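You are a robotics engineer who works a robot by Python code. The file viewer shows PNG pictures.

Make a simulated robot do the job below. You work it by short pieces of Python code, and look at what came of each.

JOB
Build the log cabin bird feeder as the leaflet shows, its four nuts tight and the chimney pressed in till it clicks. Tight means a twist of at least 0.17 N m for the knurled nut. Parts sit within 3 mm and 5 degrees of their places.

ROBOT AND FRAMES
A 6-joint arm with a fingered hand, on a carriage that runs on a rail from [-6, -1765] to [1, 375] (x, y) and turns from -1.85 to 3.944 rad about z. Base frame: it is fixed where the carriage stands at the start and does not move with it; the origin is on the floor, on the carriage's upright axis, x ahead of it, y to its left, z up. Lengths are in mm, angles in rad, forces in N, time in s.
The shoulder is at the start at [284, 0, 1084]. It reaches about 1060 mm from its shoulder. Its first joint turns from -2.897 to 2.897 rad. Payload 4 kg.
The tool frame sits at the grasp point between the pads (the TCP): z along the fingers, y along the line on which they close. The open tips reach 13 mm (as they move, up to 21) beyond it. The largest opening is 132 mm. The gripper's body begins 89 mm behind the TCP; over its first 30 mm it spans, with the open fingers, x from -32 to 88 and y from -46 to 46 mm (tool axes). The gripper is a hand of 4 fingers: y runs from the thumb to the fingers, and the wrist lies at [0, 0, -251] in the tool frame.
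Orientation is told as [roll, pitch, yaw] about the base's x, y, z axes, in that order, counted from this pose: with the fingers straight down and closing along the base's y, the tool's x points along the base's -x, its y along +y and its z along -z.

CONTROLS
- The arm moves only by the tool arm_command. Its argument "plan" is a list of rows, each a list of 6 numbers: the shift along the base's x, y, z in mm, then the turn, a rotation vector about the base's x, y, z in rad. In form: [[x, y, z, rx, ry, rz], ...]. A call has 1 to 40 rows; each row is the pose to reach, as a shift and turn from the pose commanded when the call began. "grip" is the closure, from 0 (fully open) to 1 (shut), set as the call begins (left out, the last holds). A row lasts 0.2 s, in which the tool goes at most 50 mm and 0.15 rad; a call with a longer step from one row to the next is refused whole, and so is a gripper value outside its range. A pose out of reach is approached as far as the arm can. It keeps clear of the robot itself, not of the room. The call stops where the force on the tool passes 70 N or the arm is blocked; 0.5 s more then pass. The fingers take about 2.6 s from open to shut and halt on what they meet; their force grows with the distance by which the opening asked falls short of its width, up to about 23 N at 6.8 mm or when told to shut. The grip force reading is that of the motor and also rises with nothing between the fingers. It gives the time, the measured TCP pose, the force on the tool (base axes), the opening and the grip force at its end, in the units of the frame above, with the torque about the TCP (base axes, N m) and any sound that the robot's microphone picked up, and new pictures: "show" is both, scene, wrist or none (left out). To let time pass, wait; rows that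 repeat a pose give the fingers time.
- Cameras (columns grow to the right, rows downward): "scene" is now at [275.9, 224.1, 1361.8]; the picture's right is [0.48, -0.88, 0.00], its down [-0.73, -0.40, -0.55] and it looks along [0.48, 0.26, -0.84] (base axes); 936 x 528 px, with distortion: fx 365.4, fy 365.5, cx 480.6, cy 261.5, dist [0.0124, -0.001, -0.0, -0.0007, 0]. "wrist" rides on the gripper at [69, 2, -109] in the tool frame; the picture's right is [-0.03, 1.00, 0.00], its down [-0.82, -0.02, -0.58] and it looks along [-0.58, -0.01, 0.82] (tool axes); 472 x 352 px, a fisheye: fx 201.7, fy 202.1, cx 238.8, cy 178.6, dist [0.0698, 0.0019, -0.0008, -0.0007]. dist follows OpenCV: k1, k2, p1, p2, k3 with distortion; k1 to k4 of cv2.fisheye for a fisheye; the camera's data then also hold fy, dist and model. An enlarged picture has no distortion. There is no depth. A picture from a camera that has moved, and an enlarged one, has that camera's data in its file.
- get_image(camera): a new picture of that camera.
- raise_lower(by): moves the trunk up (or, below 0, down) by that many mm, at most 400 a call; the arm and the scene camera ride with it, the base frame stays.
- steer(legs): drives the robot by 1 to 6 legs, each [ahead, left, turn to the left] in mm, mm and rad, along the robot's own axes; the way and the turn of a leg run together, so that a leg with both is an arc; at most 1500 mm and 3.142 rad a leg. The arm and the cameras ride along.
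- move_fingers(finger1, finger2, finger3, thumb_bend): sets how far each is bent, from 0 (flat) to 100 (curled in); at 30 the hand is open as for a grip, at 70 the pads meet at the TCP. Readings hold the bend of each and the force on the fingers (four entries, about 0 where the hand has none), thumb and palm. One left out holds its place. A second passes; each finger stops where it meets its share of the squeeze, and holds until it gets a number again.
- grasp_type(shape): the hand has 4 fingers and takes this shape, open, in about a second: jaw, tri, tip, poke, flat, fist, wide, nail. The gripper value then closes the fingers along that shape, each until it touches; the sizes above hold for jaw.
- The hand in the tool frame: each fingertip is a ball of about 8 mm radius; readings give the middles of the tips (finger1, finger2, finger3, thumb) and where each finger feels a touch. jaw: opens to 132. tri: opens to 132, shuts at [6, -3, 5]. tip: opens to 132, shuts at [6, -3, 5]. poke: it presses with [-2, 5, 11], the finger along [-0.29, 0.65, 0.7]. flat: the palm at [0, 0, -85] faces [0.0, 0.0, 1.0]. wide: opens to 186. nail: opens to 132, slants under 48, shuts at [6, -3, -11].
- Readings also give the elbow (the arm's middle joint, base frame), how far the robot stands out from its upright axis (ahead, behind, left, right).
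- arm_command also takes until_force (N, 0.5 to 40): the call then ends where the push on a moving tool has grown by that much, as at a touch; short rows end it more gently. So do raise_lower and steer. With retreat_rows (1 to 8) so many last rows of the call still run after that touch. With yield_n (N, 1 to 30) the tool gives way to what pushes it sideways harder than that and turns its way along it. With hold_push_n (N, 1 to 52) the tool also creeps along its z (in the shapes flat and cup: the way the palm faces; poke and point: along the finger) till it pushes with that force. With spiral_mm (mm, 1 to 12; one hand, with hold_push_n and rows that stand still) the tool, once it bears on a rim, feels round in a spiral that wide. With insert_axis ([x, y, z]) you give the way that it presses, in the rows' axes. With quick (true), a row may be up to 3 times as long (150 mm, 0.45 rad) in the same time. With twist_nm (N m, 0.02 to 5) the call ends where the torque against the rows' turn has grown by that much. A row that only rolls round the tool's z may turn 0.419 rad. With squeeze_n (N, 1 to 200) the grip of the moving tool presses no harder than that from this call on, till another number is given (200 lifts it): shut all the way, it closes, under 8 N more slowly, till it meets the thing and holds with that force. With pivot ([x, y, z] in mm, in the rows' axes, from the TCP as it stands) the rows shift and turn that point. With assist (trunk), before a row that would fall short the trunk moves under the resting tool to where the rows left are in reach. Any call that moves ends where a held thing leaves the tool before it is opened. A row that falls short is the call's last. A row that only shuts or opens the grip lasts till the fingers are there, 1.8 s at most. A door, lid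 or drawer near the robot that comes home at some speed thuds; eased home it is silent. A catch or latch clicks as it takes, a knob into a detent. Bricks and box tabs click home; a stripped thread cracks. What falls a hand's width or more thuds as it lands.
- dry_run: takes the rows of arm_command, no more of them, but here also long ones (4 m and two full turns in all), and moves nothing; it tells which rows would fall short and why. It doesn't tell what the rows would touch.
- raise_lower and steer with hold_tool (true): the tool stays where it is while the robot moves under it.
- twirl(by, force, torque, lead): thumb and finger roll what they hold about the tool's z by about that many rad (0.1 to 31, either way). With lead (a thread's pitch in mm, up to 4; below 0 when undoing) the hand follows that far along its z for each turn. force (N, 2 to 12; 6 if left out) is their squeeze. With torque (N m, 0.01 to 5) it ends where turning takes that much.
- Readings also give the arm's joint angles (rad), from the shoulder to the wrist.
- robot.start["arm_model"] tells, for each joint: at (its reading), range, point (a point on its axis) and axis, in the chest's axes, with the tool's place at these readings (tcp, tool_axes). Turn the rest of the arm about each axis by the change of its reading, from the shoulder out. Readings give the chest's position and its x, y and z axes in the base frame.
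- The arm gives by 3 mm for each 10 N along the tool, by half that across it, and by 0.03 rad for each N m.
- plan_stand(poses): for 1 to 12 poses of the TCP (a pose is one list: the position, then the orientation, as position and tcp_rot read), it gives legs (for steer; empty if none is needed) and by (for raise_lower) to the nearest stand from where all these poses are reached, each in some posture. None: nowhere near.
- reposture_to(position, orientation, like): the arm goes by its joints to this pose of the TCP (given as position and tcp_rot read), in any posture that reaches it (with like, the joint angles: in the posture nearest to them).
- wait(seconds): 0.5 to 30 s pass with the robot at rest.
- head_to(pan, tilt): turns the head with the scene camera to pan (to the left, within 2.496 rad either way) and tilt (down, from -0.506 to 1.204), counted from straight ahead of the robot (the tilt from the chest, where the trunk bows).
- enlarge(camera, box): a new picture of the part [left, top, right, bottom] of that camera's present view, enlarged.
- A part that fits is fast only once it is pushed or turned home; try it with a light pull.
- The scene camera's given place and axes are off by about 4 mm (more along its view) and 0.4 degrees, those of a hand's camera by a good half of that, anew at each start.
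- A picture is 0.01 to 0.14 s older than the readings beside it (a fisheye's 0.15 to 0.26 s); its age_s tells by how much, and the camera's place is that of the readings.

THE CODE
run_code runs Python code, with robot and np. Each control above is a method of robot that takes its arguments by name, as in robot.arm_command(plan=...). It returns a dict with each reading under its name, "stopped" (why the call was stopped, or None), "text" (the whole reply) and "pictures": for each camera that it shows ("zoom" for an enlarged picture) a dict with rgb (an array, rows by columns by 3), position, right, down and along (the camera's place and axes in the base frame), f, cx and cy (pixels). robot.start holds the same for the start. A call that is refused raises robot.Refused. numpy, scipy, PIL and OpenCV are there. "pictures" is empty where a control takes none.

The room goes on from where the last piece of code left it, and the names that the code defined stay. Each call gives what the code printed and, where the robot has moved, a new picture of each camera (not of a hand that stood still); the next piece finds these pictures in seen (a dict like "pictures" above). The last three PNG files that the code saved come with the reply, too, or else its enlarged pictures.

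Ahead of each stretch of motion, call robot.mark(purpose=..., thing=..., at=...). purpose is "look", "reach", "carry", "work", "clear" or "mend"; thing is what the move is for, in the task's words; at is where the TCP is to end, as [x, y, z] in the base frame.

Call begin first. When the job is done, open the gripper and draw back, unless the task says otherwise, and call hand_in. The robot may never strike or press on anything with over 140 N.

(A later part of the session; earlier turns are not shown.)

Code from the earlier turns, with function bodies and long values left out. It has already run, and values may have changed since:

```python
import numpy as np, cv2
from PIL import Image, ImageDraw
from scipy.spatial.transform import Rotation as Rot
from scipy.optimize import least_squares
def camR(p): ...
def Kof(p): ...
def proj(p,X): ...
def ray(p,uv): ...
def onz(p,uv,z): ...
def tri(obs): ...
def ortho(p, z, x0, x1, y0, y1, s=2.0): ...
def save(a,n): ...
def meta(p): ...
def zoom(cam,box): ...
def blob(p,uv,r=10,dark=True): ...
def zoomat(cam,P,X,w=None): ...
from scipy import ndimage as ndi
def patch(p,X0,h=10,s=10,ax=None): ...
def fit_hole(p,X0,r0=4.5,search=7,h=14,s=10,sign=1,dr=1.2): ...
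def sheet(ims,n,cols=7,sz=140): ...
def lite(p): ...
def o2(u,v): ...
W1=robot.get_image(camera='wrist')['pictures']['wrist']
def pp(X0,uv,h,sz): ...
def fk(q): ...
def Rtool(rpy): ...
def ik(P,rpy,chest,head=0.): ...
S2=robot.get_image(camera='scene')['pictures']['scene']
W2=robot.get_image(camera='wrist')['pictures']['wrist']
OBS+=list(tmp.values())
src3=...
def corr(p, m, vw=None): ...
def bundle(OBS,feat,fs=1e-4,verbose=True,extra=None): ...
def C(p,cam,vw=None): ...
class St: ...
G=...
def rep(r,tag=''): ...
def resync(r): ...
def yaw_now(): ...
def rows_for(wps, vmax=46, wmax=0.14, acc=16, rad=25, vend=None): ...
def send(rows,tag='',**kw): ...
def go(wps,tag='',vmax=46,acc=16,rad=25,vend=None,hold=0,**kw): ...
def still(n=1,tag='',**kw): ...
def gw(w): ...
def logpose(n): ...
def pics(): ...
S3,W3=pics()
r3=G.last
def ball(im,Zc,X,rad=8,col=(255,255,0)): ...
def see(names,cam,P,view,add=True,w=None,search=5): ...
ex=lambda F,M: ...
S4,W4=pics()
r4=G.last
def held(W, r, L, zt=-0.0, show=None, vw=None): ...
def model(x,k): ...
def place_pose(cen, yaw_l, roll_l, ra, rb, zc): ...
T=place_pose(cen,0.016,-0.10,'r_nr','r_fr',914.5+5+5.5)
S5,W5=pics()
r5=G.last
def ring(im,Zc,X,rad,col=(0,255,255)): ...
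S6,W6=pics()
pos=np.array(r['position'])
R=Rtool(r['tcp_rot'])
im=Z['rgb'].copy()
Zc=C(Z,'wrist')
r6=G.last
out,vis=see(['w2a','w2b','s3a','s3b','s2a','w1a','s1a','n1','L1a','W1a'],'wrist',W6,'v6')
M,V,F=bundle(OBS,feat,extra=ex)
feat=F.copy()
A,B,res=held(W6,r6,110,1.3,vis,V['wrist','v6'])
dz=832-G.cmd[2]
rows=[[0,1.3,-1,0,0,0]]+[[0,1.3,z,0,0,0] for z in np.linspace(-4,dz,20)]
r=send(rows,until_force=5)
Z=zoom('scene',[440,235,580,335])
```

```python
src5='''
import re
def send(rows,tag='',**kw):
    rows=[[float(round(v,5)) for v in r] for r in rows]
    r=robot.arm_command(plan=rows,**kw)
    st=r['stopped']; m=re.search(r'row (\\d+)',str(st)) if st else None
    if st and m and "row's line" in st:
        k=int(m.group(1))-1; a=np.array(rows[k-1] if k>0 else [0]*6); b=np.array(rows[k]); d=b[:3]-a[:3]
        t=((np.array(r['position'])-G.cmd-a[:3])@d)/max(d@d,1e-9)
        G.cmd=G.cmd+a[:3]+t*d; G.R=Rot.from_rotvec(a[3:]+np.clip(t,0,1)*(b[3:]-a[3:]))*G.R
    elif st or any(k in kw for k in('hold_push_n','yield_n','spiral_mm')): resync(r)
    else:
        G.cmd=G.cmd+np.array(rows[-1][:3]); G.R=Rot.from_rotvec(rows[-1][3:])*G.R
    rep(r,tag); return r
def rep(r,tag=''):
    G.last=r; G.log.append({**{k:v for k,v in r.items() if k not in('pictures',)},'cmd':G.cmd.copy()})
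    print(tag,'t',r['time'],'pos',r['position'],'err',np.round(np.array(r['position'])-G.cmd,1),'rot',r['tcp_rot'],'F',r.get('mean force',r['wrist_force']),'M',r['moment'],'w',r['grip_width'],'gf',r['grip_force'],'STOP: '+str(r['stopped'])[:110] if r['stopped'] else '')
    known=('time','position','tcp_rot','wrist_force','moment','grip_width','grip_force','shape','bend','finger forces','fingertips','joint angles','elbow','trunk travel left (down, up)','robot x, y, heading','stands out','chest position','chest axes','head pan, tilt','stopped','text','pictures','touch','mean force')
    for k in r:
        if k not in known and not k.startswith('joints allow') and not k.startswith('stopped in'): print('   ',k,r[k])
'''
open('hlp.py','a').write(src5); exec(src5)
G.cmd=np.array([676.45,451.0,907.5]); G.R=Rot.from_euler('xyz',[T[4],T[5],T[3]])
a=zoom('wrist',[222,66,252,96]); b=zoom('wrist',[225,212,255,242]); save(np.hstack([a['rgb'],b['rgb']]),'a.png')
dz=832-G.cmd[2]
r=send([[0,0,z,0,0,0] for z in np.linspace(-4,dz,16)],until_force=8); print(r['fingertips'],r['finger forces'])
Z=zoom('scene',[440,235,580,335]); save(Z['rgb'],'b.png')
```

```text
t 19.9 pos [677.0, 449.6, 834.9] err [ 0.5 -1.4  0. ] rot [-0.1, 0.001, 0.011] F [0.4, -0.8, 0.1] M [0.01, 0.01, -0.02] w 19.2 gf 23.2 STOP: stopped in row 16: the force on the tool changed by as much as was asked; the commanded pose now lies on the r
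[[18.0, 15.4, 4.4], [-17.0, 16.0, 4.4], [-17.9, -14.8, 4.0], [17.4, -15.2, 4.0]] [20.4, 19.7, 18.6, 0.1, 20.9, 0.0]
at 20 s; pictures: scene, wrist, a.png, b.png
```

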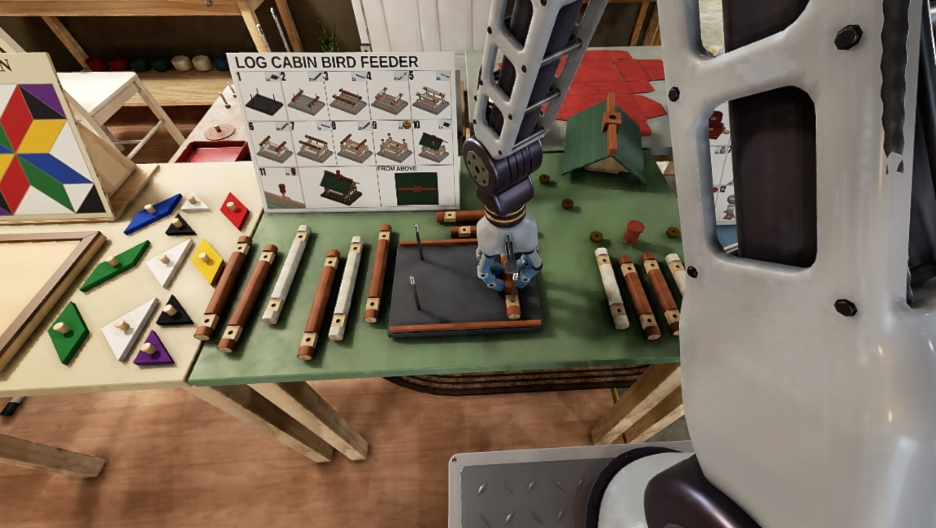

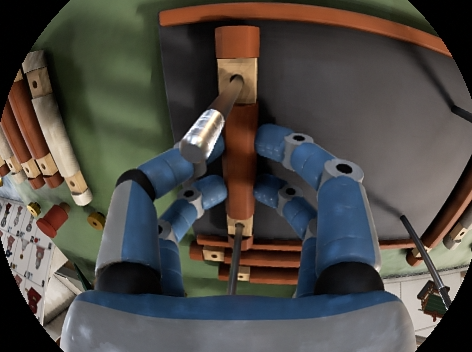

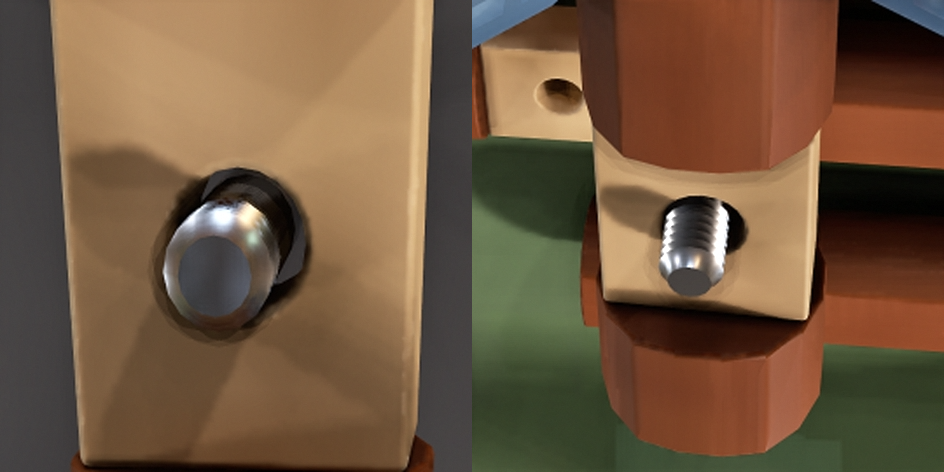

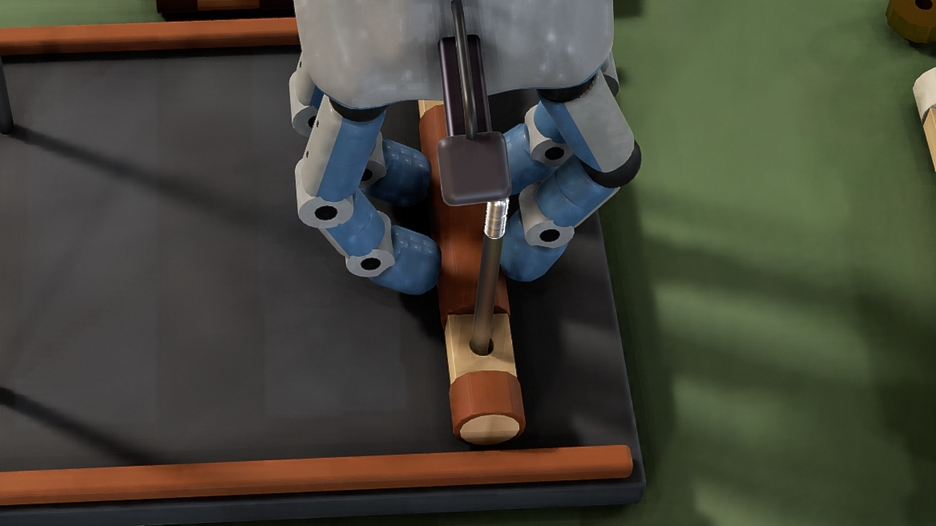

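```python
src3b=src3.replace('(V[:,:3]/.4).ravel(),(V[:,3:]/.0007).ravel()','(V[:,:3]/.7).ravel(),(V[:,3:]/.001).ravel()')
open('hlp.py','a').write(src3b); exec(src3b)
ex=lambda F,M:list((M[1,:3]-[-0.5,-1.2,-2.9])/0.3)
M,V,F=bundle(OBS,feat,extra=ex); feat=F.copy()
for n in ['s1a','s1b','r_nr','r_fr','r_nl','r_fl']: print(n,F[n])
# fixed wrist camera in the tool frame (mean of the given places, plus the mount error)
ps=[];qs=[]
for W_,r_ in ((W1,robot.start),(W2,G.log[0] if False else dict(position=[537.7,392.4,1176.3],tcp_rot=[.001,.001,-.001])),(W3,r3),(W4,r4),(W5,r5),(W6,r6)):
    R_=Rtool(r_['tcp_rot']); Wc=C(W_,'wrist'); ps.append(R_.T@(Wc['position']-np.array(r_['position']))); qs.append(Rot.from_matrix(R_.T@camR(Wc).T).as_quat())
PC=np.mean(ps,0); RC=Rot.from_quat(qs).mean().as_matrix(); print(PC,np.std(ps,0))
SC=lite(C(S2,'scene',V['scene','v2']))
src6='''
def fixS(p):
    q=dict(p)
    for k in('position','right','down','along'): q[k]=SC[k]
    return q
def fixW(p,pos,R):
    q=dict(p); q['position']=np.array(pos,float)+R@PC; q['right'],q['down'],q['along']=(R@RC).T
    return q
def curpose(): return np.array(G.last['position'],float),Rtool(G.last['tcp_rot'])
def zS(X,w=None): return fixS(zoomat('scene',fixS(S2),X,w))
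def zW(X,pos,R,w=70): return fixW(zoomat('wrist',fixW(W2,pos,R),X,w),pos,R)
'''
open('hlp.py','a').write(src6); exec(src6)
c,yw=logpose('s1'); print(c,yw)
robot.mark(purpose='clear',thing='short brown log on the right rods',at=[G.cmd[0],G.cmd[1],950])
r=still(1,'open',grip=gw(32))
robot.mark(purpose='reach',thing='second short brown log (step 2)',at=[c[0],c[1],821])
p=G.cmd; e=G.R.as_euler('xyz')
r=go([[p[0],p[1],960,e[2],e[0],e[1]],[c[0],c[1]+0.7,925,yw],[c[0],c[1]+0.7,848,yw]],rad=[(25,50),(70,40)],vend=10)
```

```text
cost 19.8 n 570
[-0.99  3.08  3.33] [ 0.06  0.12 -0.07] -0.0
[-0.58 -1.22 -2.86] [-0.01 -0.05  0.01] 0.0
('scene', 'v1') [ 0.3  -0.33  0.54] [ 0.02 -0.1   0.1 ] rms mm 0.05 max 0.12
('scene', 'v2') [-0.33  0.43 -0.43] [ 0.    0.15 -0.12] rms mm 0.04 max 0.09
('wrist', 'v1') [-0.13  0.09  0.26] [ 0.05 -0.4   0.39] rms mm 0.08 max 0.18
('wrist', 'v2') [0.63 0.07 0.1 ] [ 0.59  0.37 -0.74] rms mm 0.1 max 0.16
('wrist', 'v3') [ 0.81 -0.05 -1.46] [0.12 0.82 0.37] rms mm 0.06 max 0.1
('wrist', 'v4') [ 0.02 -0.04  0.08] [-0.02 -0.21  0.61] rms mm 0.04 max 0.07
('wrist', 'v5') [-0.7  -0.73 -0.36] [ 0.42 -0.59  0.16] rms mm 0.04 max 0.07
('wrist', 'v6') [-1.28  0.39  1.28] [-1.29 -0.02 -0.82] rms mm 0.06 max 0.08
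s1a [571.57  77.1  819.11]
s1b [681.55  74.62 819.11]
r_nr [622.07 449.65 915.16]
r_fr [732.08 449.32 915.17]
r_nl [622.51 609.64 915.15]
r_fl [732.53 609.32 915.15]
[  71.16    2.26 -111.94] [0.34 0.68 0.74]
[626.56  75.86 819.11] -0.022519715782061654
open t 21.3 pos [675.5, 448.8, 833.8] err [-1.  -2.2 -1.1] rot [-0.099, 0.0, 0.01] F [0.21, 0.07, 0.85] M [-0.01, -0.03, 0.03] w 30.9 gf 0.3 
 t 24.9 pos [627.6, 75.1, 846.3] err [ 1.  -1.5 -1.7] rot [-0.001, 0.001, -0.026] F [0.3, -1.1, 0.8] M [0.01, 0.01, -0.01] w 30.6 gf 0.0
at 25 s; pictures: scene, wrist
```

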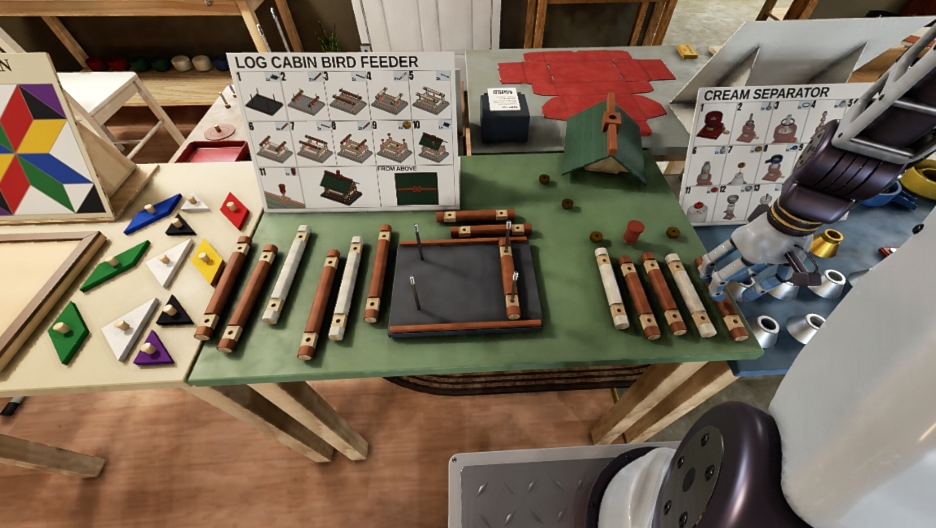

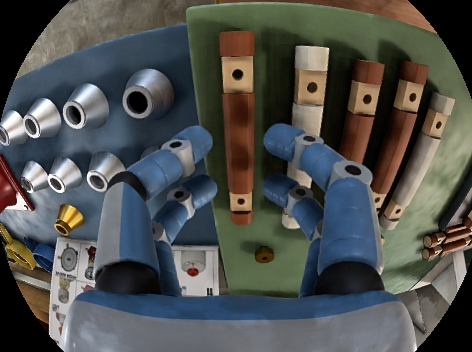

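```python
G.cmd=G.cmd+[0.7,-1.3,-1.2]
src7='''
def fit_rim(p,X0,r0=3.9,search=6,h=13,s=10):
    # top rim of a hole: outermost place where the face's brightness falls away
    X0=np.array(X0,float); Xc,r,e,_=fit_hole(p,X0,r0-0.15,search=search,h=h+1)
    if not np.isfinite(e): return Xc,0,9,patch(p,X0,h,s)
    X1=Xc.copy()
    for it in range(2):
        im=patch(p,X1,8,20); g=ndi.gaussian_filter(im.astype(float).mean(2),1.5); c=160
        ang=np.linspace(0,2*np.pi,72,endpoint=False); rs=np.arange(5.6,2.6,-0.025)
        v=ndi.map_coordinates(g,[c+20*np.outer(np.sin(ang),rs),c+20*np.outer(np.cos(ang),rs)],order=1)
        P=[]
        for a,row in zip(ang,v):
            f=np.median(row[:24]); lo=row[24:].min()
            if f-lo<0.2*f: continue
            k0=np.argmax((row<f*0.86)&(rs<5.0))
            if k0==0: continue
            seg=row[k0:k0+14].min(); t=min((f+seg)/2,f*.9); k=np.argmax((row<t)&(rs<5.0))
            P.append((rs[k]*np.cos(a),rs[k]*np.sin(a)))
        P=np.array(P)
        if len(P)<20: return Xc,r,9,im
        f=least_squares(lambda q:np.r_[np.hypot(P[:,0]-q[0],P[:,1]-q[1])-q[2]],[0,0,r0],loss='cauchy',f_scale=0.08)
        X1=X1+[-f.x[1],-f.x[0],0]
    vis=im.copy(); cv2.circle(vis,(int((c+20*f.x[0])*16),int((c+20*f.x[1])*16)),int(f.x[2]*20*16),(0,255,255),1,cv2.LINE_AA,4)
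    return X1,f.x[2],np.median(np.abs(f.fun)),vis
def logrel(L,zt,vis,y0=1.0,x0=0.,search=6):
    pos,R=curpose(); ds=[];q=[]
    for xt in (L/2,-L/2):
        X=pos+R@[xt+x0,y0,zt]; Z=zW(X,pos,R); Xc,rr,e,v=fit_rim(Z,X,search=search); vis.append(v)
        ds.append(R.T@ray(Z,proj(Z,Xc)[0])); q+=[round(rr,2),round(e,3)]
    h=L/np.linalg.norm(ds[0]/ds[0][2]-ds[1]/ds[1][2]); A,B=PC+ds[0]/ds[0][2]*h,PC+ds[1]/ds[1][2]*h
    c=(A+B)/2; yw=np.arctan2(A[1]-B[1],A[0]-B[0])
    print('in tool: near',A,'far',B,'mid',c,'yaw',round(yw,4),'fit',q)
    return c,yw,A,B
def tipedges(vis=None):
    # inner edges (tool y) of the four blue fingertips in the wrist picture
    pos,R=curpose(); w=G.last['grip_width']; out=[]
    Z=zW(pos+R@[0,0,5],pos,R,140)
    for xt in (18,-18):
        o=[]
        for sg in (-1,1):
            X=pos+R@[xt,sg*(w/2),5]; d=np.array([xt,0,5.])-PC*[1,0,1]; d/=np.linalg.norm(d); up=np.cross(d,[0,1,0.])
            im=patch(Z,X,8,10,ax=(R@up,R@[0,sg,0.])).astype(float); m=ndi.gaussian_filter(im[...,2]-im[...,0]*1.15-6,1)>0
            cols=np.where(m[30:130].sum(0)>3)[0]; o.append(sg*(w/2+(cols.min()-80)/10) if len(cols) else np.nan)
        out.append(o)
    out=np.array(out); print('tip edges',out.ravel(),'mid',out.mean(1)); return out
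'''
open('hlp.py','a').write(src7); exec(src7)
vis=[]; c,yw,A,B=logrel(110,G.last['position'][2]-819.1,vis); te=tipedges(); sheet(vis,'sh.png',2,250)
```

```text
in tool: near [55.63  0.94 28.82] far [-54.37   0.95  28.82] mid [ 0.63  0.95 28.82] yaw -0.0001 fit [np.float64(3.69), np.float64(0.045), np.float64(3.79), np.float64(0.059)]
tip edges [-16.2  16.2 -15.9  16.8] mid [0.   0.45]
at 25 s; pictures: sh.png
```

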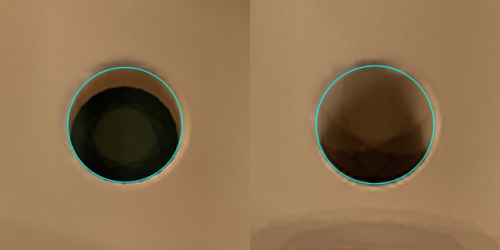

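```python
src8='''
def to_grasp(c,yw,zt=1.0,x0=0.,y0=0.2,**kw):
    pos,R=curpose(); d=R@[c[0]-x0,c[1]-y0,0]; e=G.R.as_euler('xyz')
    P=G.cmd+[d[0],d[1],-(c[2]-zt)]
    return go([[P[0],P[1],G.cmd[2]-0.3*(c[2]-zt),e[2]-yw,e[0],e[1]],[*P,e[2]-yw,e[0],e[1]]],vmax=14,acc=9,vend=5,rad=4,**kw)
def heldview(L,zt=1,name='a.png'):
    pos,R=curpose(); a=zW(pos+R@[L/2,1,zt],pos,R,56); b=zW(pos+R@[-L/2,1,zt],pos,R,40)
    save(np.hstack([a['rgb'],b['rgb']]),name); return a,b
'''
open('hlp.py','a').write(src8); exec(src8)
r=to_grasp(c,yw)
vis=[]; c,yw,A,B=logrel(110,1,vis)
if abs(c[1]-0.2)<0.7:
    r=still(1,'close',grip=1.0,squeeze_n=12); print(r['fingertips'],r['finger forces'],r.get('touch'))
    c,yw,A,B=logrel(110,1,vis); a,b=heldview(110)
sheet(vis,'sh.png',4,200)
```

```text
t 26.0 pos [625.7, 75.7, 817.7] err [-1.  -0.3 -1.3] rot [-0.001, 0.001, -0.026] F [0.0, 0.1, -0.2] M [-0.01, -0.01, 0.0] w 30.6 gf 0.1 
in tool: near [55.04  0.61  1.24] far [-54.96   0.66   1.24] mid [0.04 0.63 1.24] yaw -0.0005 fit [np.float64(3.63), np.float64(0.051), np.float64(3.84), np.float64(0.077)]
close t 27.1 pos [625.7, 75.6, 818.1] err [-1.  -0.4 -0.9] rot [-0.001, 0.001, -0.026] F [0.12, 0.21, 0.09] M [-0.04, 0.05, 0.01] w 19.1 gf 11.8 
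[[17.6, 17.0, 5.8], [-18.4, 17.2, 4.7], [-17.9, -16.5, 5.8], [18.9, -16.5, 5.5]] [6.5, 5.8, 5.6, 0.1, 7.3, 0.0] [[18.9, 12.3, 7.4], [-17.6, 12.1, 6.4], [-18.0, -10.9, 5.1], [19.0, -11.4, 6.3]]
in tool: near [54.78  1.38 -0.35] far [-55.21   1.62  -0.35] mid [-0.22  1.5  -0.35] yaw -0.0022 fit [np.float64(3.94), np.float64(0.063), np.float64(3.97), np.float64(0.085)]
at 27 s; pictures: scene, wrist, a.png, sh.png
```

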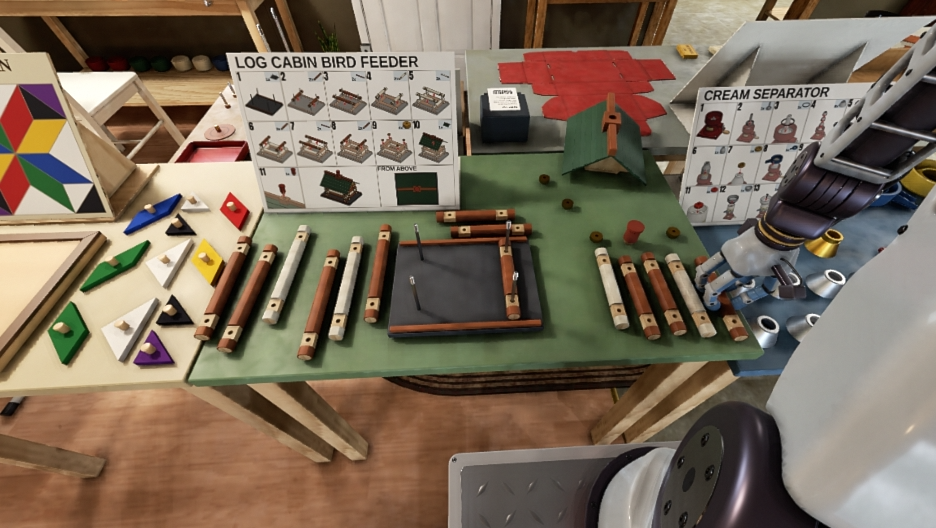

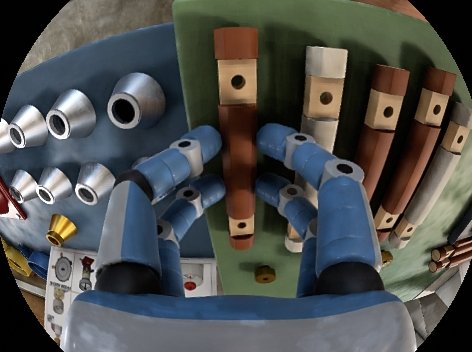

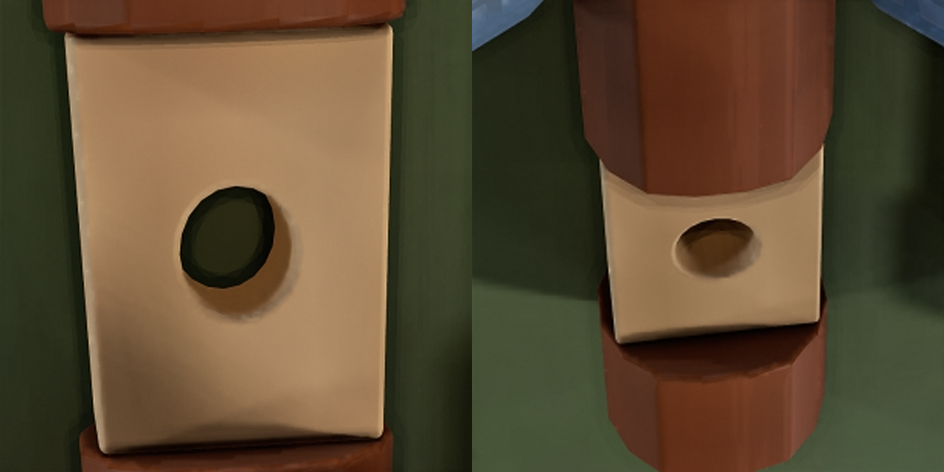

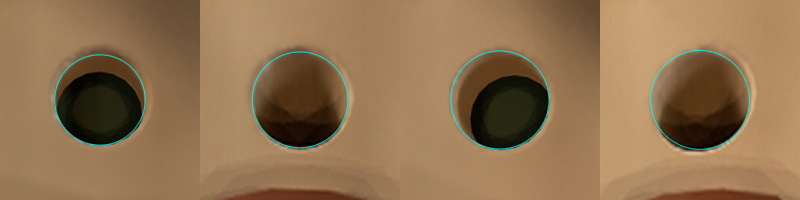

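```python
src9='''
def logroll(c,yw,L,vis=None):
    pos,R=curpose(); Rl=Rot.from_euler('z',yw).as_matrix(); X=pos+R@(c+Rl@[-L/2-12,0,0])
    Z=zW(X,pos,R,40); s=10
    im=patch(Z,X,12,s,ax=(R@[0,0,-1.],R@Rl@[0,1.,0])); g=ndi.gaussian_filter(im.astype(float)[...,1],1.0)
    ys=np.arange(-8,8.1,.5); zs=[]
    for y in ys:
        col=g[:,int(120+y*s)]; d=-np.gradient(col); k=80+np.argmax(d[80:160])
        w=np.clip(d[k-4:k+5],0,None); zs.append(-((np.arange(k-4,k+5)*w).sum()/w.sum()-120)/s)
    f=least_squares(lambda q:q[0]+q[1]*ys-zs,[np.median(zs),0],loss='cauchy',f_scale=.08)
    if vis is not None:
        v=im.copy(); cv2.line(v,(20,int(120-(f.x[0]-10*f.x[1])*s)),(220,int(120-(f.x[0]+10*f.x[1])*s)),(0,255,255),1); vis.append(v)
    roll=np.arctan(f.x[1]); print('roll deg',round(np.degrees(roll),1),'edge z',round(f.x[0],2),'res',np.median(np.abs(f.fun)).round(3)); return roll
def inhand(L,zt=1,vis=None,x0=0.):
    vis=[] if vis is None else vis
    c,yw,A,B=logrel(L,zt,vis,x0=x0); roll=logroll(c,yw,L,vis)
    cen=c+Rot.from_euler('x',roll).apply([0,0,5.5])
    return dict(c=c,yw=yw,roll=roll,cen=cen,A=A,B=B,L=L)
'''
open('hlp.py','a').write(src9); exec(src9)
vis=[]; H=inhand(110,0,vis); print(H['cen']); sheet(vis,'sh.png',3,240)
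Z=zoom('scene',[680,250,770,345]); save(Z['rgb'],'b.png')
```

```text
in tool: near [54.76  1.41 -0.36] far [-55.24   1.62  -0.36] mid [-0.24  1.52 -0.36] yaw -0.0019 fit [np.float64(3.91), np.float64(0.062), np.float64(3.94), np.float64(0.063)]
roll deg 1.0 edge z 0.91 res 0.135
[-0.24  1.42  5.14]
at 27 s; pictures: sh.png, b.png
```

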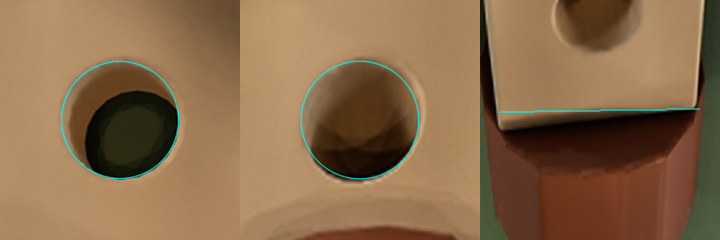

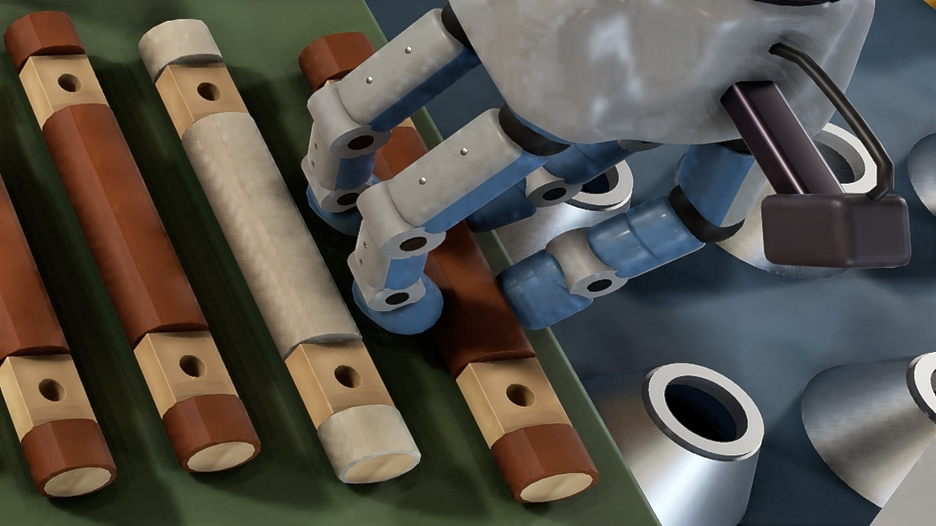

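```python
src10='''
def logroll(c,yw,L,vis=None):
    pos,R=curpose(); Rl=Rot.from_euler('z',yw).as_matrix(); X=pos+R@(c+Rl@[-L/2-12,0,0])
    Z=zW(X,pos,R,40); s=10
    im=patch(Z,X,12,s,ax=(R@[0,0,-1.],R@Rl@[0,1.,0])); f_=np.log(ndi.gaussian_filter(im.astype(float),(1,2,0))+5)
    ch=np.stack([f_[...,1]-f_[...,0],f_[...,2]-f_[...,1],0.25*f_[...,1]],-1); D=np.linalg.norm(np.gradient(ch,axis=0),axis=2)
    ys=np.arange(-8,8.1,.25); best=[]
    for sl in np.arange(-.35,.351,.005):
        z0=np.arange(-3.5,3.5,.05); v=ndi.map_coordinates(D,[120-(z0[:,None]+sl*ys)*s,np.tile(120+ys*s,(len(z0),1))],order=1)
        v=np.sqrt(v).mean(1); best.append((v.max(),sl,z0[v.argmax()]))
    _,sl,z0=max(best)
    if vis is not None:
        v=im.copy(); cv2.line(v,(20,int(120-(z0-10*sl)*s)),(220,int(120-(z0+10*sl)*s)),(0,255,255),1); vis.append(v)
    roll=np.arctan(sl); print('roll deg',round(np.degrees(roll),1),'edge z',round(z0,2)); return roll
'''
open('hlp.py','a').write(src10); exec(src10)
vis=[]; H=inhand(110,0,vis); print(H['cen']); sheet(vis,'sh.png',3,240)
```

```text
in tool: near [54.77  1.42 -0.36] far [-55.23   1.63  -0.36] mid [-0.23  1.52 -0.36] yaw -0.0019 fit [np.float64(3.91), np.float64(0.062), np.float64(3.94), np.float64(0.068)]
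roll deg 6.6 edge z -0.05
[-0.23  0.89  5.1 ]
at 27 s; pictures: sh.png
```

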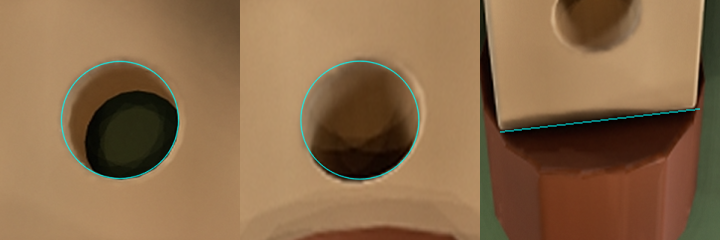

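```python
src11='''
def hover_pose(H,ra,rb,gap=4,k=0.9):
    return place_pose(H['cen'],H['yw'],H['roll']*k,ra,rb,feat[ra][2]+gap+5.5)
def check(H,ra,rb,vis=None):
    # held log against the rods: scene camera for the visible holes, wrist camera for the look through the near hole
    pos,R=curpose(); vis=[] if vis is None else vis; H2=inhand(H['L'],H['c'][2],vis,x0=H['c'][0]); out={}
    up=R@Rot.from_euler('x',H2['roll']).apply([0,0,1.])
    for k,rn in (('A',ra),('B',rb)):
        X=pos+R@H2[k]; Z=zS(X); Xc,r,e,v=fit_rim(Z,X,search=4); vis.append(v)
        ok=e<0.12 and abs(r-3.87)<0.25
        print(k,'by reading: need',(feat[rn]-(X+8*up))[:2],' by scene: need',(feat[rn]-(Xc+8*up))[:2],'r',round(r,2),'e',round(e,3),ok)
        out[k]=((feat[rn]-(X+8*up))[:2],(feat[rn]-(Xc+8*up))[:2],ok)
    X=pos+R@H2['A']; Z=zW(X,pos,R,26); im=Z['rgb'].copy()
    ring(im,Z,np.r_[(X+8*up)[:2],feat[ra][2]],2.0)
    for d,col in (([1,0,0],(255,0,0)),([0,1,0],(0,255,0))):
        P0=np.r_[(X+8*up)[:2],feat[ra][2]]; uv=proj(Z,[P0,P0+d]).astype(int); cv2.line(im,tuple(map(int,uv[0])),tuple(map(int,uv[1])),col,1)
    while len(vis)<6: vis.append(np.zeros((10,10,3),np.uint8))
    t=[cv2.resize(v,(236,236),interpolation=cv2.INTER_AREA) for v in vis]
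    save(np.hstack([im,np.vstack([np.hstack(t[:2]),np.hstack([t[2],t[3]])]),np.vstack([t[4],t[5]])]),'chk.png')
    G.Zh=Z; G.P0=np.r_[(X+8*up)[:2],feat[ra][2]]
    return H2,out
def thru(uv): return (onz(G.Zh,uv,G.P0[2])-G.P0)[:2]
'''
open('hlp.py','a').write(src11); exec(src11)
T=hover_pose(H,'r_nl','r_fl'); print(T)
robot.mark(purpose='carry',thing='second short brown log onto the left rods (step 2)',at=[T[0],T[1],835])
p=G.cmd
r=go([[p[0],p[1],957,yaw_now()],[T[0],T[1],957,*T[3:]],T],rad=[(60,110),(50,12)],vend=7)
H2,out=check(H,'r_nl','r_fl')
```

```text
[677.28 608.07 929.63  -0.     0.1    0.  ]
 t 31.3 pos [678.8, 608.5, 930.2] err [1.5 0.4 0.6] rot [0.1, 0.0, -0.01] F [0.4, 0.1, -0.7] M [0.0, 0.02, -0.01] w 18.3 gf 12.3 
in tool: near [54.57  2.11 -1.27] far [-55.43   1.89  -1.27] mid [-0.43  2.   -1.27] yaw 0.002 fit [np.float64(3.95), np.float64(0.045), np.float64(4.03), np.float64(0.046)]
roll deg 8.0 edge z -0.1
A by reading: need [-1.74 -1.07]  by scene: need [ 1.19 -1.11] r 3.89 e 0.025 True
B by reading: need [-1.72 -0.06]  by scene: need [ 0.99 -0.17] r 3.92 e 0.048 True
at 31 s; pictures: scene, wrist, chk.png
```

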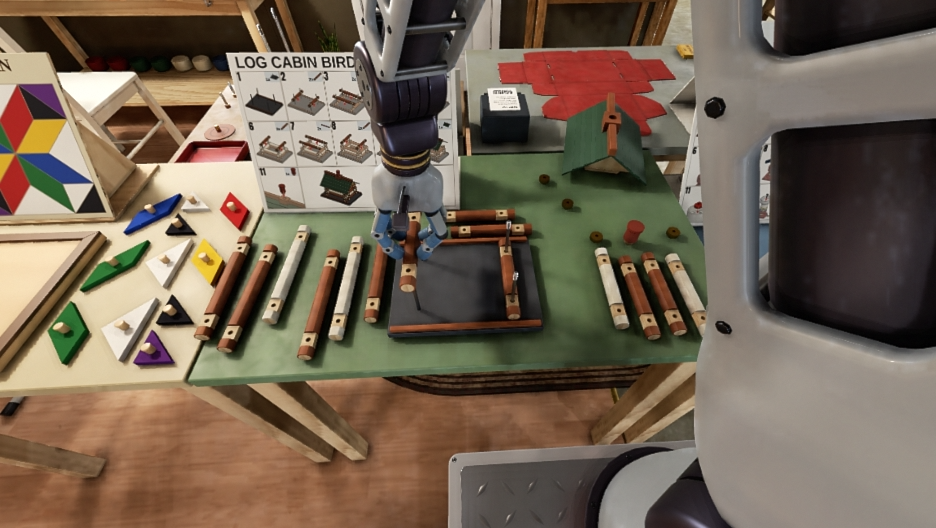

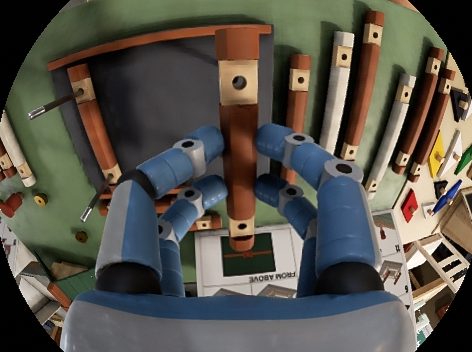

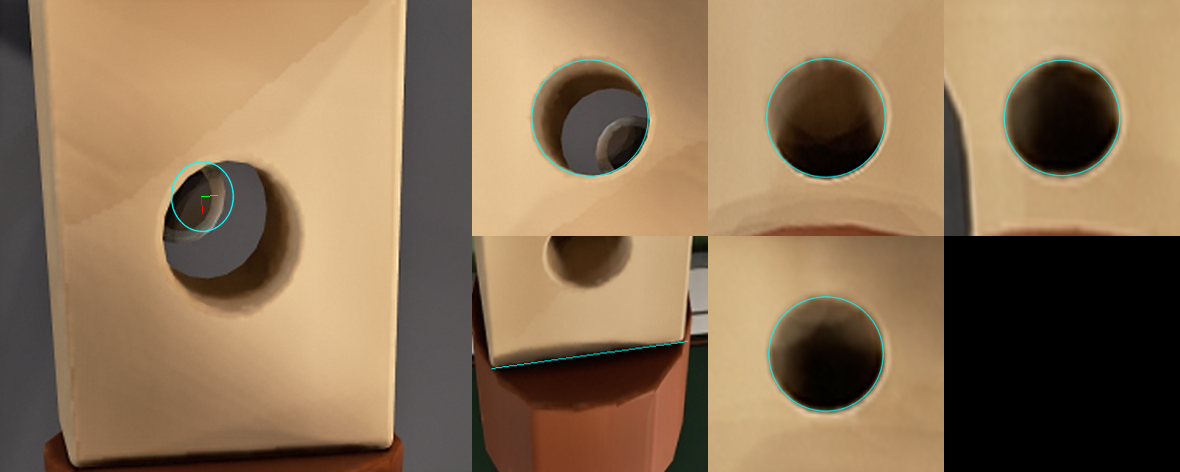

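```python
src12='''
def slide(dx,dy,dyaw,zend,force=8,droll=None):
    dz=zend-G.cmd[2]; n=max(2,int(abs(dz)/4.9))
    rows=[[dx,dy,-0.7,0,0,dyaw],[dx,dy,-2.5,0,0,dyaw]]+[[dx,dy,z,0,0,dyaw] for z in np.linspace(-6,dz,n)]
    r=send(rows,'slide',until_force=force); return r
'''
open('hlp.py','a').write(src12); exec(src12)
print(thru((182,197)))
r=slide(0,-0.8,0.008,831)
Z=zoom('scene',[350,235,490,335])
```

```text
[-0.04 -1.29]
slide t 33.6 pos [677.4, 608.8, 906.2] err [0.1 1.5 0. ] rot [0.098, 0.0, -0.001] F [1.1, -0.1, -0.4] M [-0.01, 0.02, -0.01] w 18.6 gf 12.2 STOP: stopped in row 9: the force on the tool changed by as much as was asked; the commanded pose now lies on the ro
at 34 s; pictures: scene, wrist, 319_zoom.png
```

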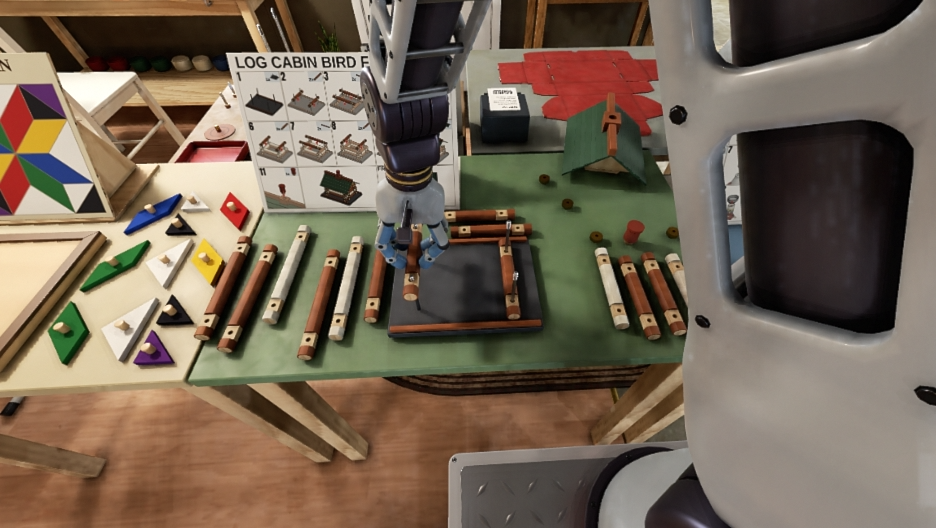

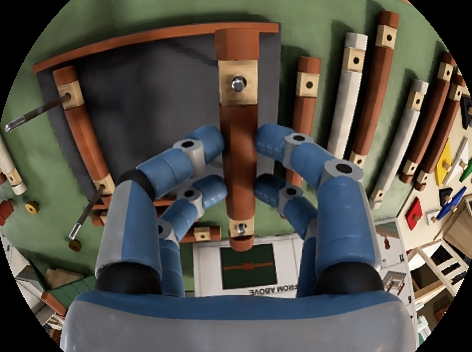

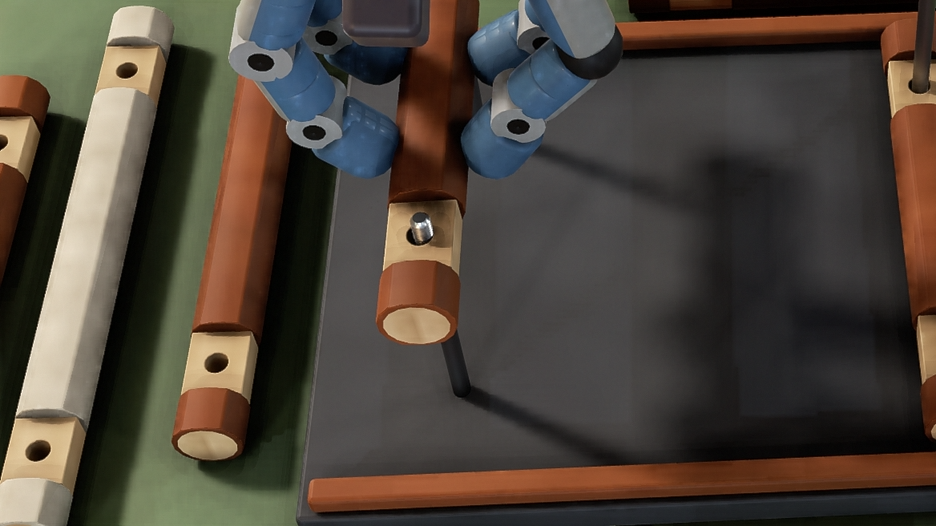

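```python
pos,R=curpose()
a=zW(pos+R@H2['A'],pos,R,30); b=zW(pos+R@H2['B'],pos,R,30); save(np.hstack([a['rgb'],b['rgb']]),'a.png')
Z=zS(feat['r_nr']-[0,0,12],40); save(Z['rgb'],'b.png')
Z=zS(feat['r_nl']-[0,0,8],40); save(Z['rgb'],'c.png')
```

```text
at 34 s; pictures: a.png, b.png, c.png
```

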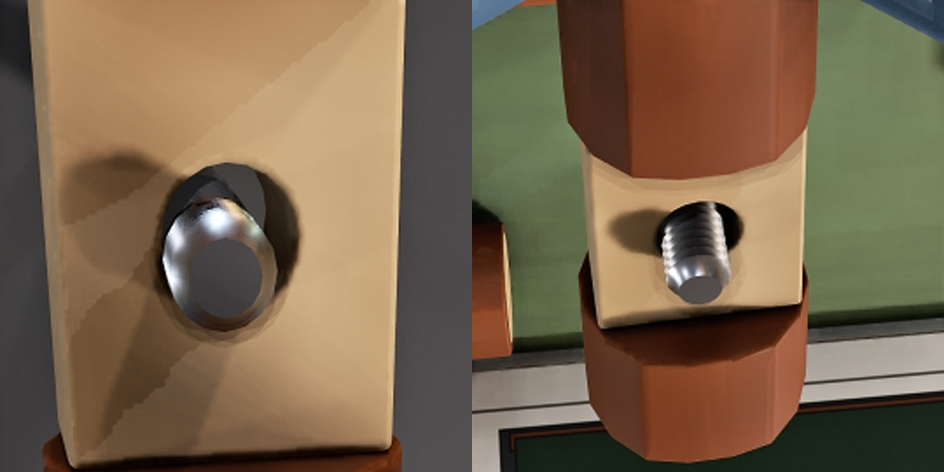

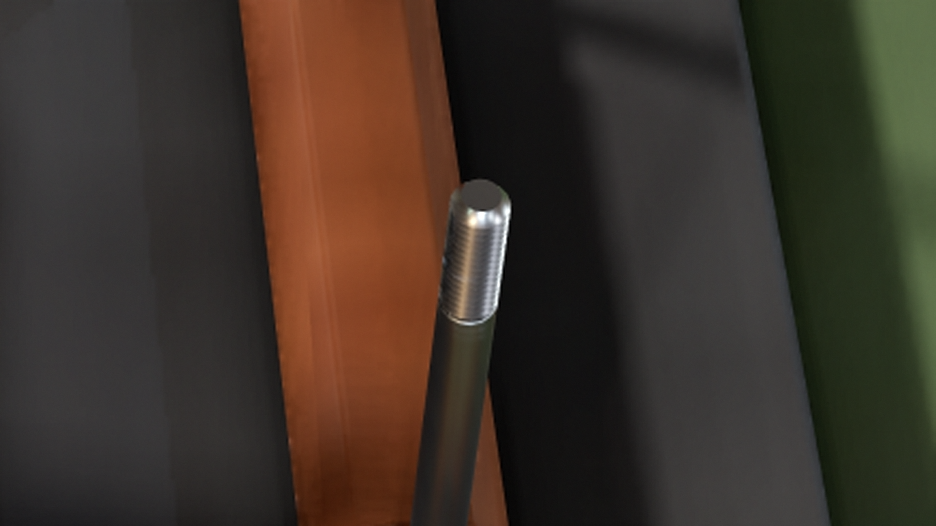

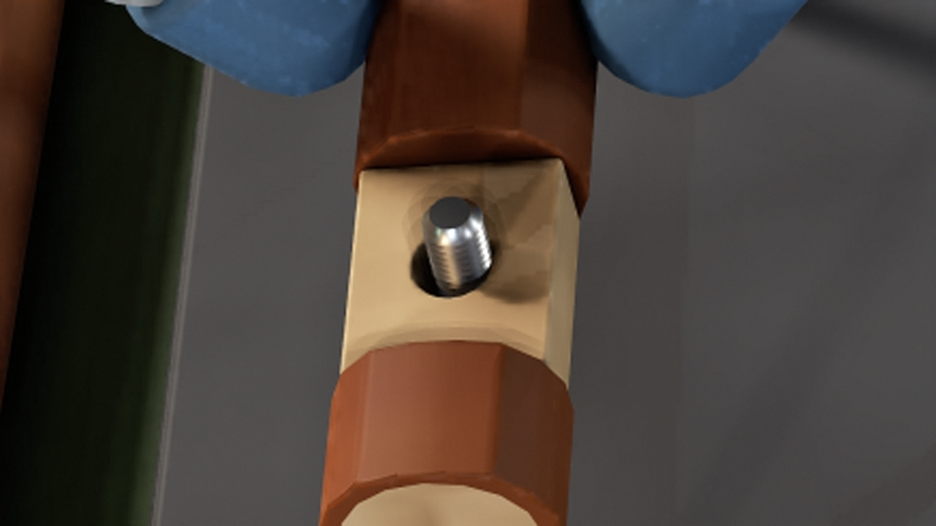

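```python
dz=831-G.cmd[2]
rows=[[0,-1.3,0.3,0,0,0],[0,-1.3,-1.5,0,0,0]]+[[0,-1.3,z,0,0,0] for z in np.linspace(-5.5,dz,15)]
r=send(rows,until_force=8); print(r['fingertips'],r['finger forces'])
Z=zoom('scene',[350,235,490,335])
```

```text
t 37.8 pos [675.8, 608.7, 834.4] err [-1.5  2.7  0. ] rot [0.098, 0.0, -0.001] F [0.5, 1.3, 1.1] M [0.0, 0.0, -0.01] w 18.5 gf 12.0 STOP: stopped in row 17: the force on the tool changed by as much as was asked; the commanded pose now lies on the r
[[17.6, 17.0, 5.8], [-18.4, 17.2, 4.7], [-17.9, -16.5, 5.8], [20.0, -16.1, 5.5]] [11.1, 10.8, 10.1, 0.0, 10.6, 0.0]
at 38 s; pictures: scene, wrist, 326_zoom.png
```

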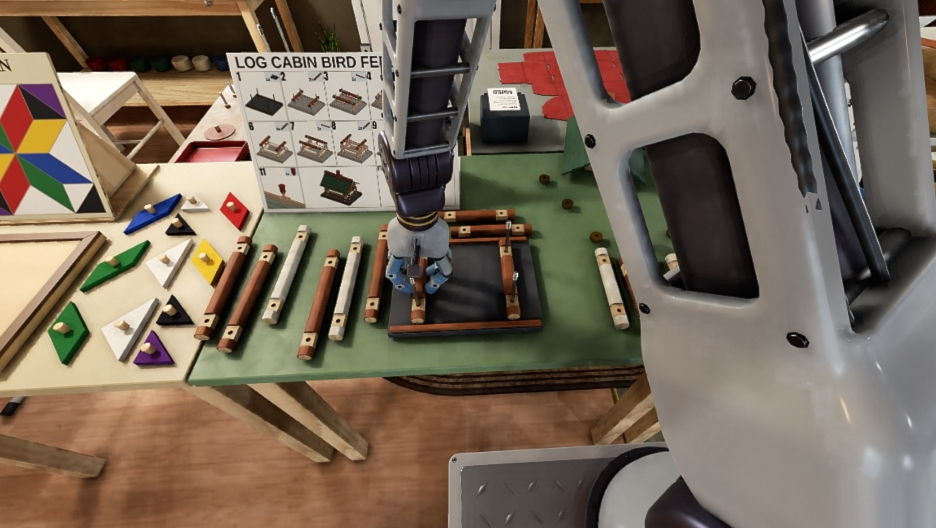

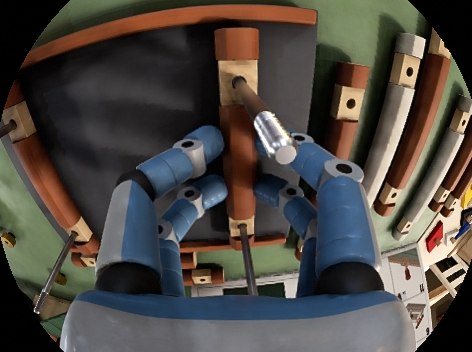

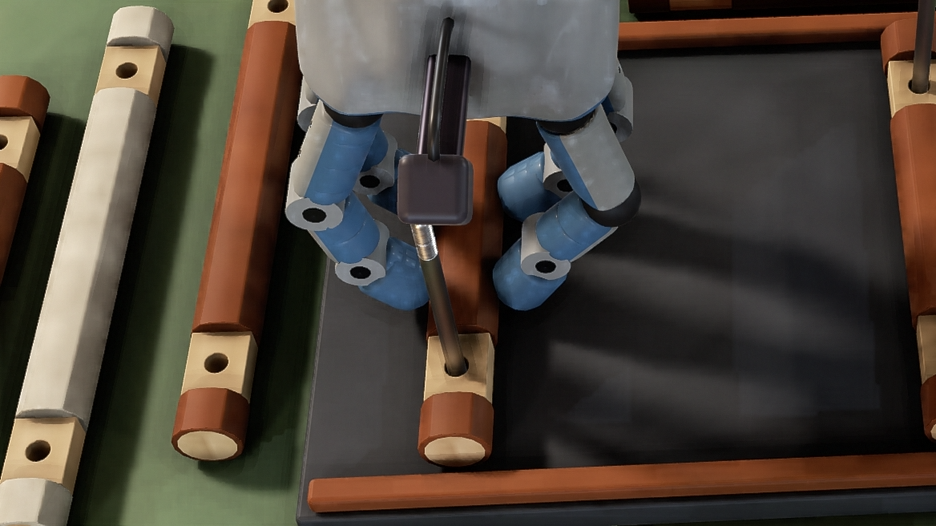

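```python
pos,R=curpose()
Zs=zS(pos+[0,0,15],80); Zw=zW(pos+R@[18,0,-5],pos,R,190)
im=Zs['rgb'].copy(); iw=Zw['rgb'].copy()
for t in G.last['fingertips']: ball(im,Zs,pos+R@t); ball(iw,Zw,pos+R@t)
save(im,'a.png'); save(cv2.resize(iw,None,fx=1.6,fy=1.6),'b.png')
Z=fixS(zoom('scene',[340,205,440,345])); Zp=Z
o=ortho(Z,817,560,860,620,780,s=3); im=Image.fromarray(o); d=ImageDraw.Draw(im)
for y in range(630,780,10): d.line([((780-y)*3,0),((780-y)*3,8)],fill='yellow'); d.text(((780-y)*3-8,10),str(y),fill='yellow')
for x in range(570,860,20): d.text((2,(860-x)*3-5),str(x),fill='yellow')
im.save('c.png'); print(feat['L1a'],feat['L1b'])
```

```text
[637.01 691.37 819.11] [797.   688.84 819.11]
at 38 s; pictures: a.png, b.png, c.png
```

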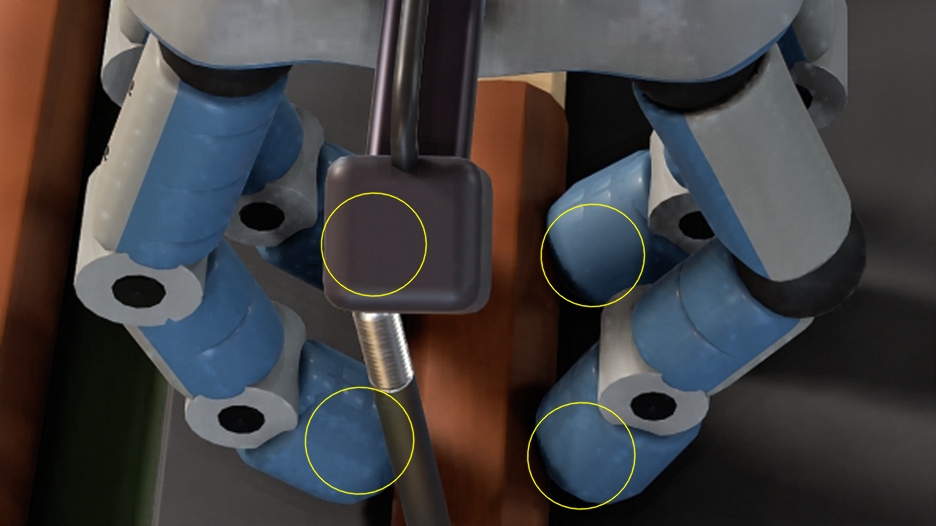

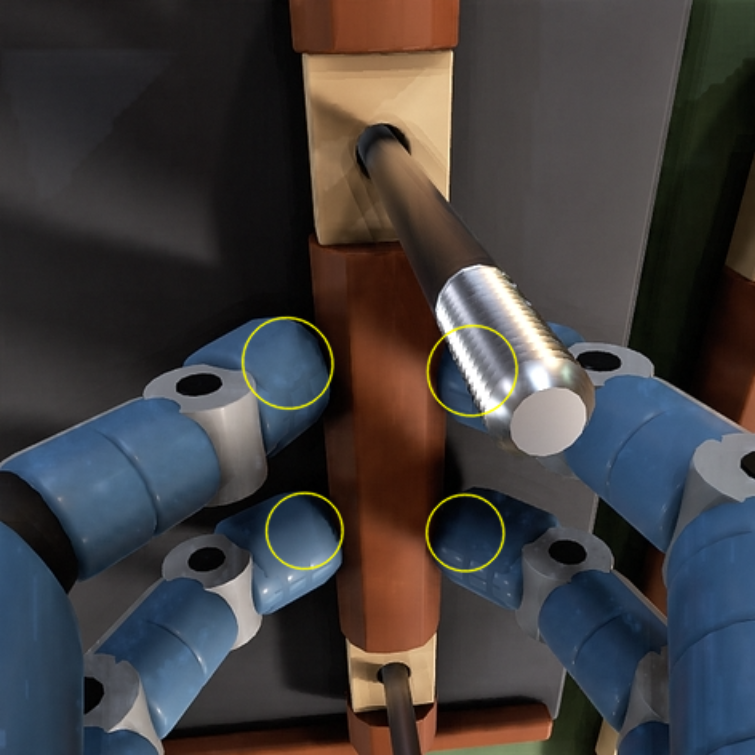

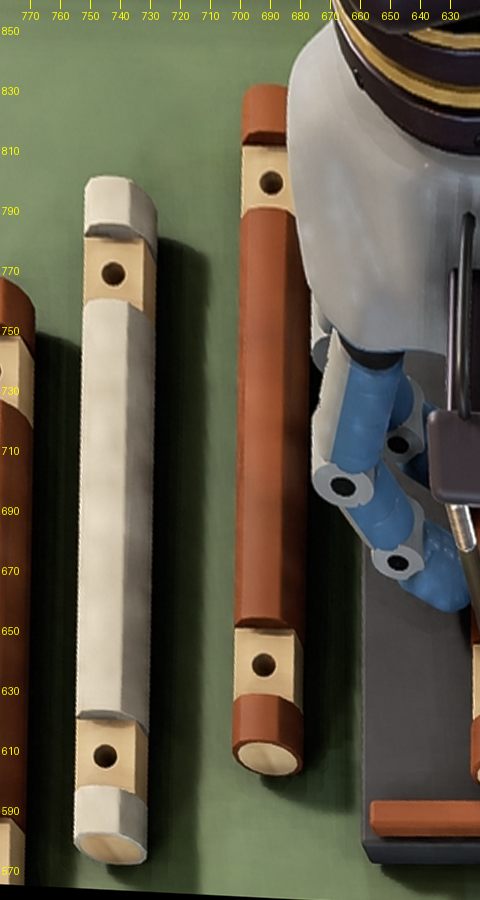

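```python
src13='''
def sync(k=0.5):
    G.cmd=G.cmd+k*(np.array(G.last['position'])-G.cmd)
'''
open('hlp.py','a').write(src13); exec(src13)
sync(0.7)
c,yw=logpose('L1'); print(c,yw)
robot.mark(purpose='clear',thing='short brown log on the left rods',at=[G.cmd[0],G.cmd[1],875])
r=still(1,'open',grip=gw(30))
robot.mark(purpose='reach',thing='long brown log (step 3)',at=[c[0],c[1],826])
p=G.cmd; e=G.R.as_euler('xyz')
r=go([[p[0],p[1],880,e[2],e[0]*.6,e[1]],[p[0]+5,c[1],880,yw],[c[0],c[1],868,yw],[c[0],c[1],850,yw]],rad=[(15,30),(30,20),(15,8)],vmax=30,vend=8,grip=gw(25.5))
vis=[]; c,yw,A,B=logrel(160,G.last['position'][2]-819.1,vis); te=tipedges(); sheet(vis,'sh.png',2,200)
```

```text
[717.01 690.1  819.11] -0.01585115376529688
open t 39.3 pos [677.5, 606.1, 833.5] err [ 1.3 -1.8 -0.9] rot [0.098, 0.0, -0.001] F [0.18, 0.81, 1.18] M [0.01, -0.04, 0.02] w 31.0 gf 0.1 
 t 41.5 pos [719.2, 688.4, 848.7] err [ 2.2 -1.7 -1.3] rot [0.002, 0.002, -0.018] F [0.0, -0.7, 0.0] M [0.02, 0.0, 0.03] w 25.5 gf 0.1 
in tool: near [79.64  1.83 31.12] far [-80.36   1.72  31.12] mid [-0.36  1.77 31.12] yaw 0.0007 fit [np.float64(3.71), np.float64(0.057), np.float64(3.91), np.float64(0.084)]
tip edges [-12.85  13.45 -11.85  13.15] mid [0.3  0.65]
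at 42 s; pictures: scene, wrist, sh.png
```

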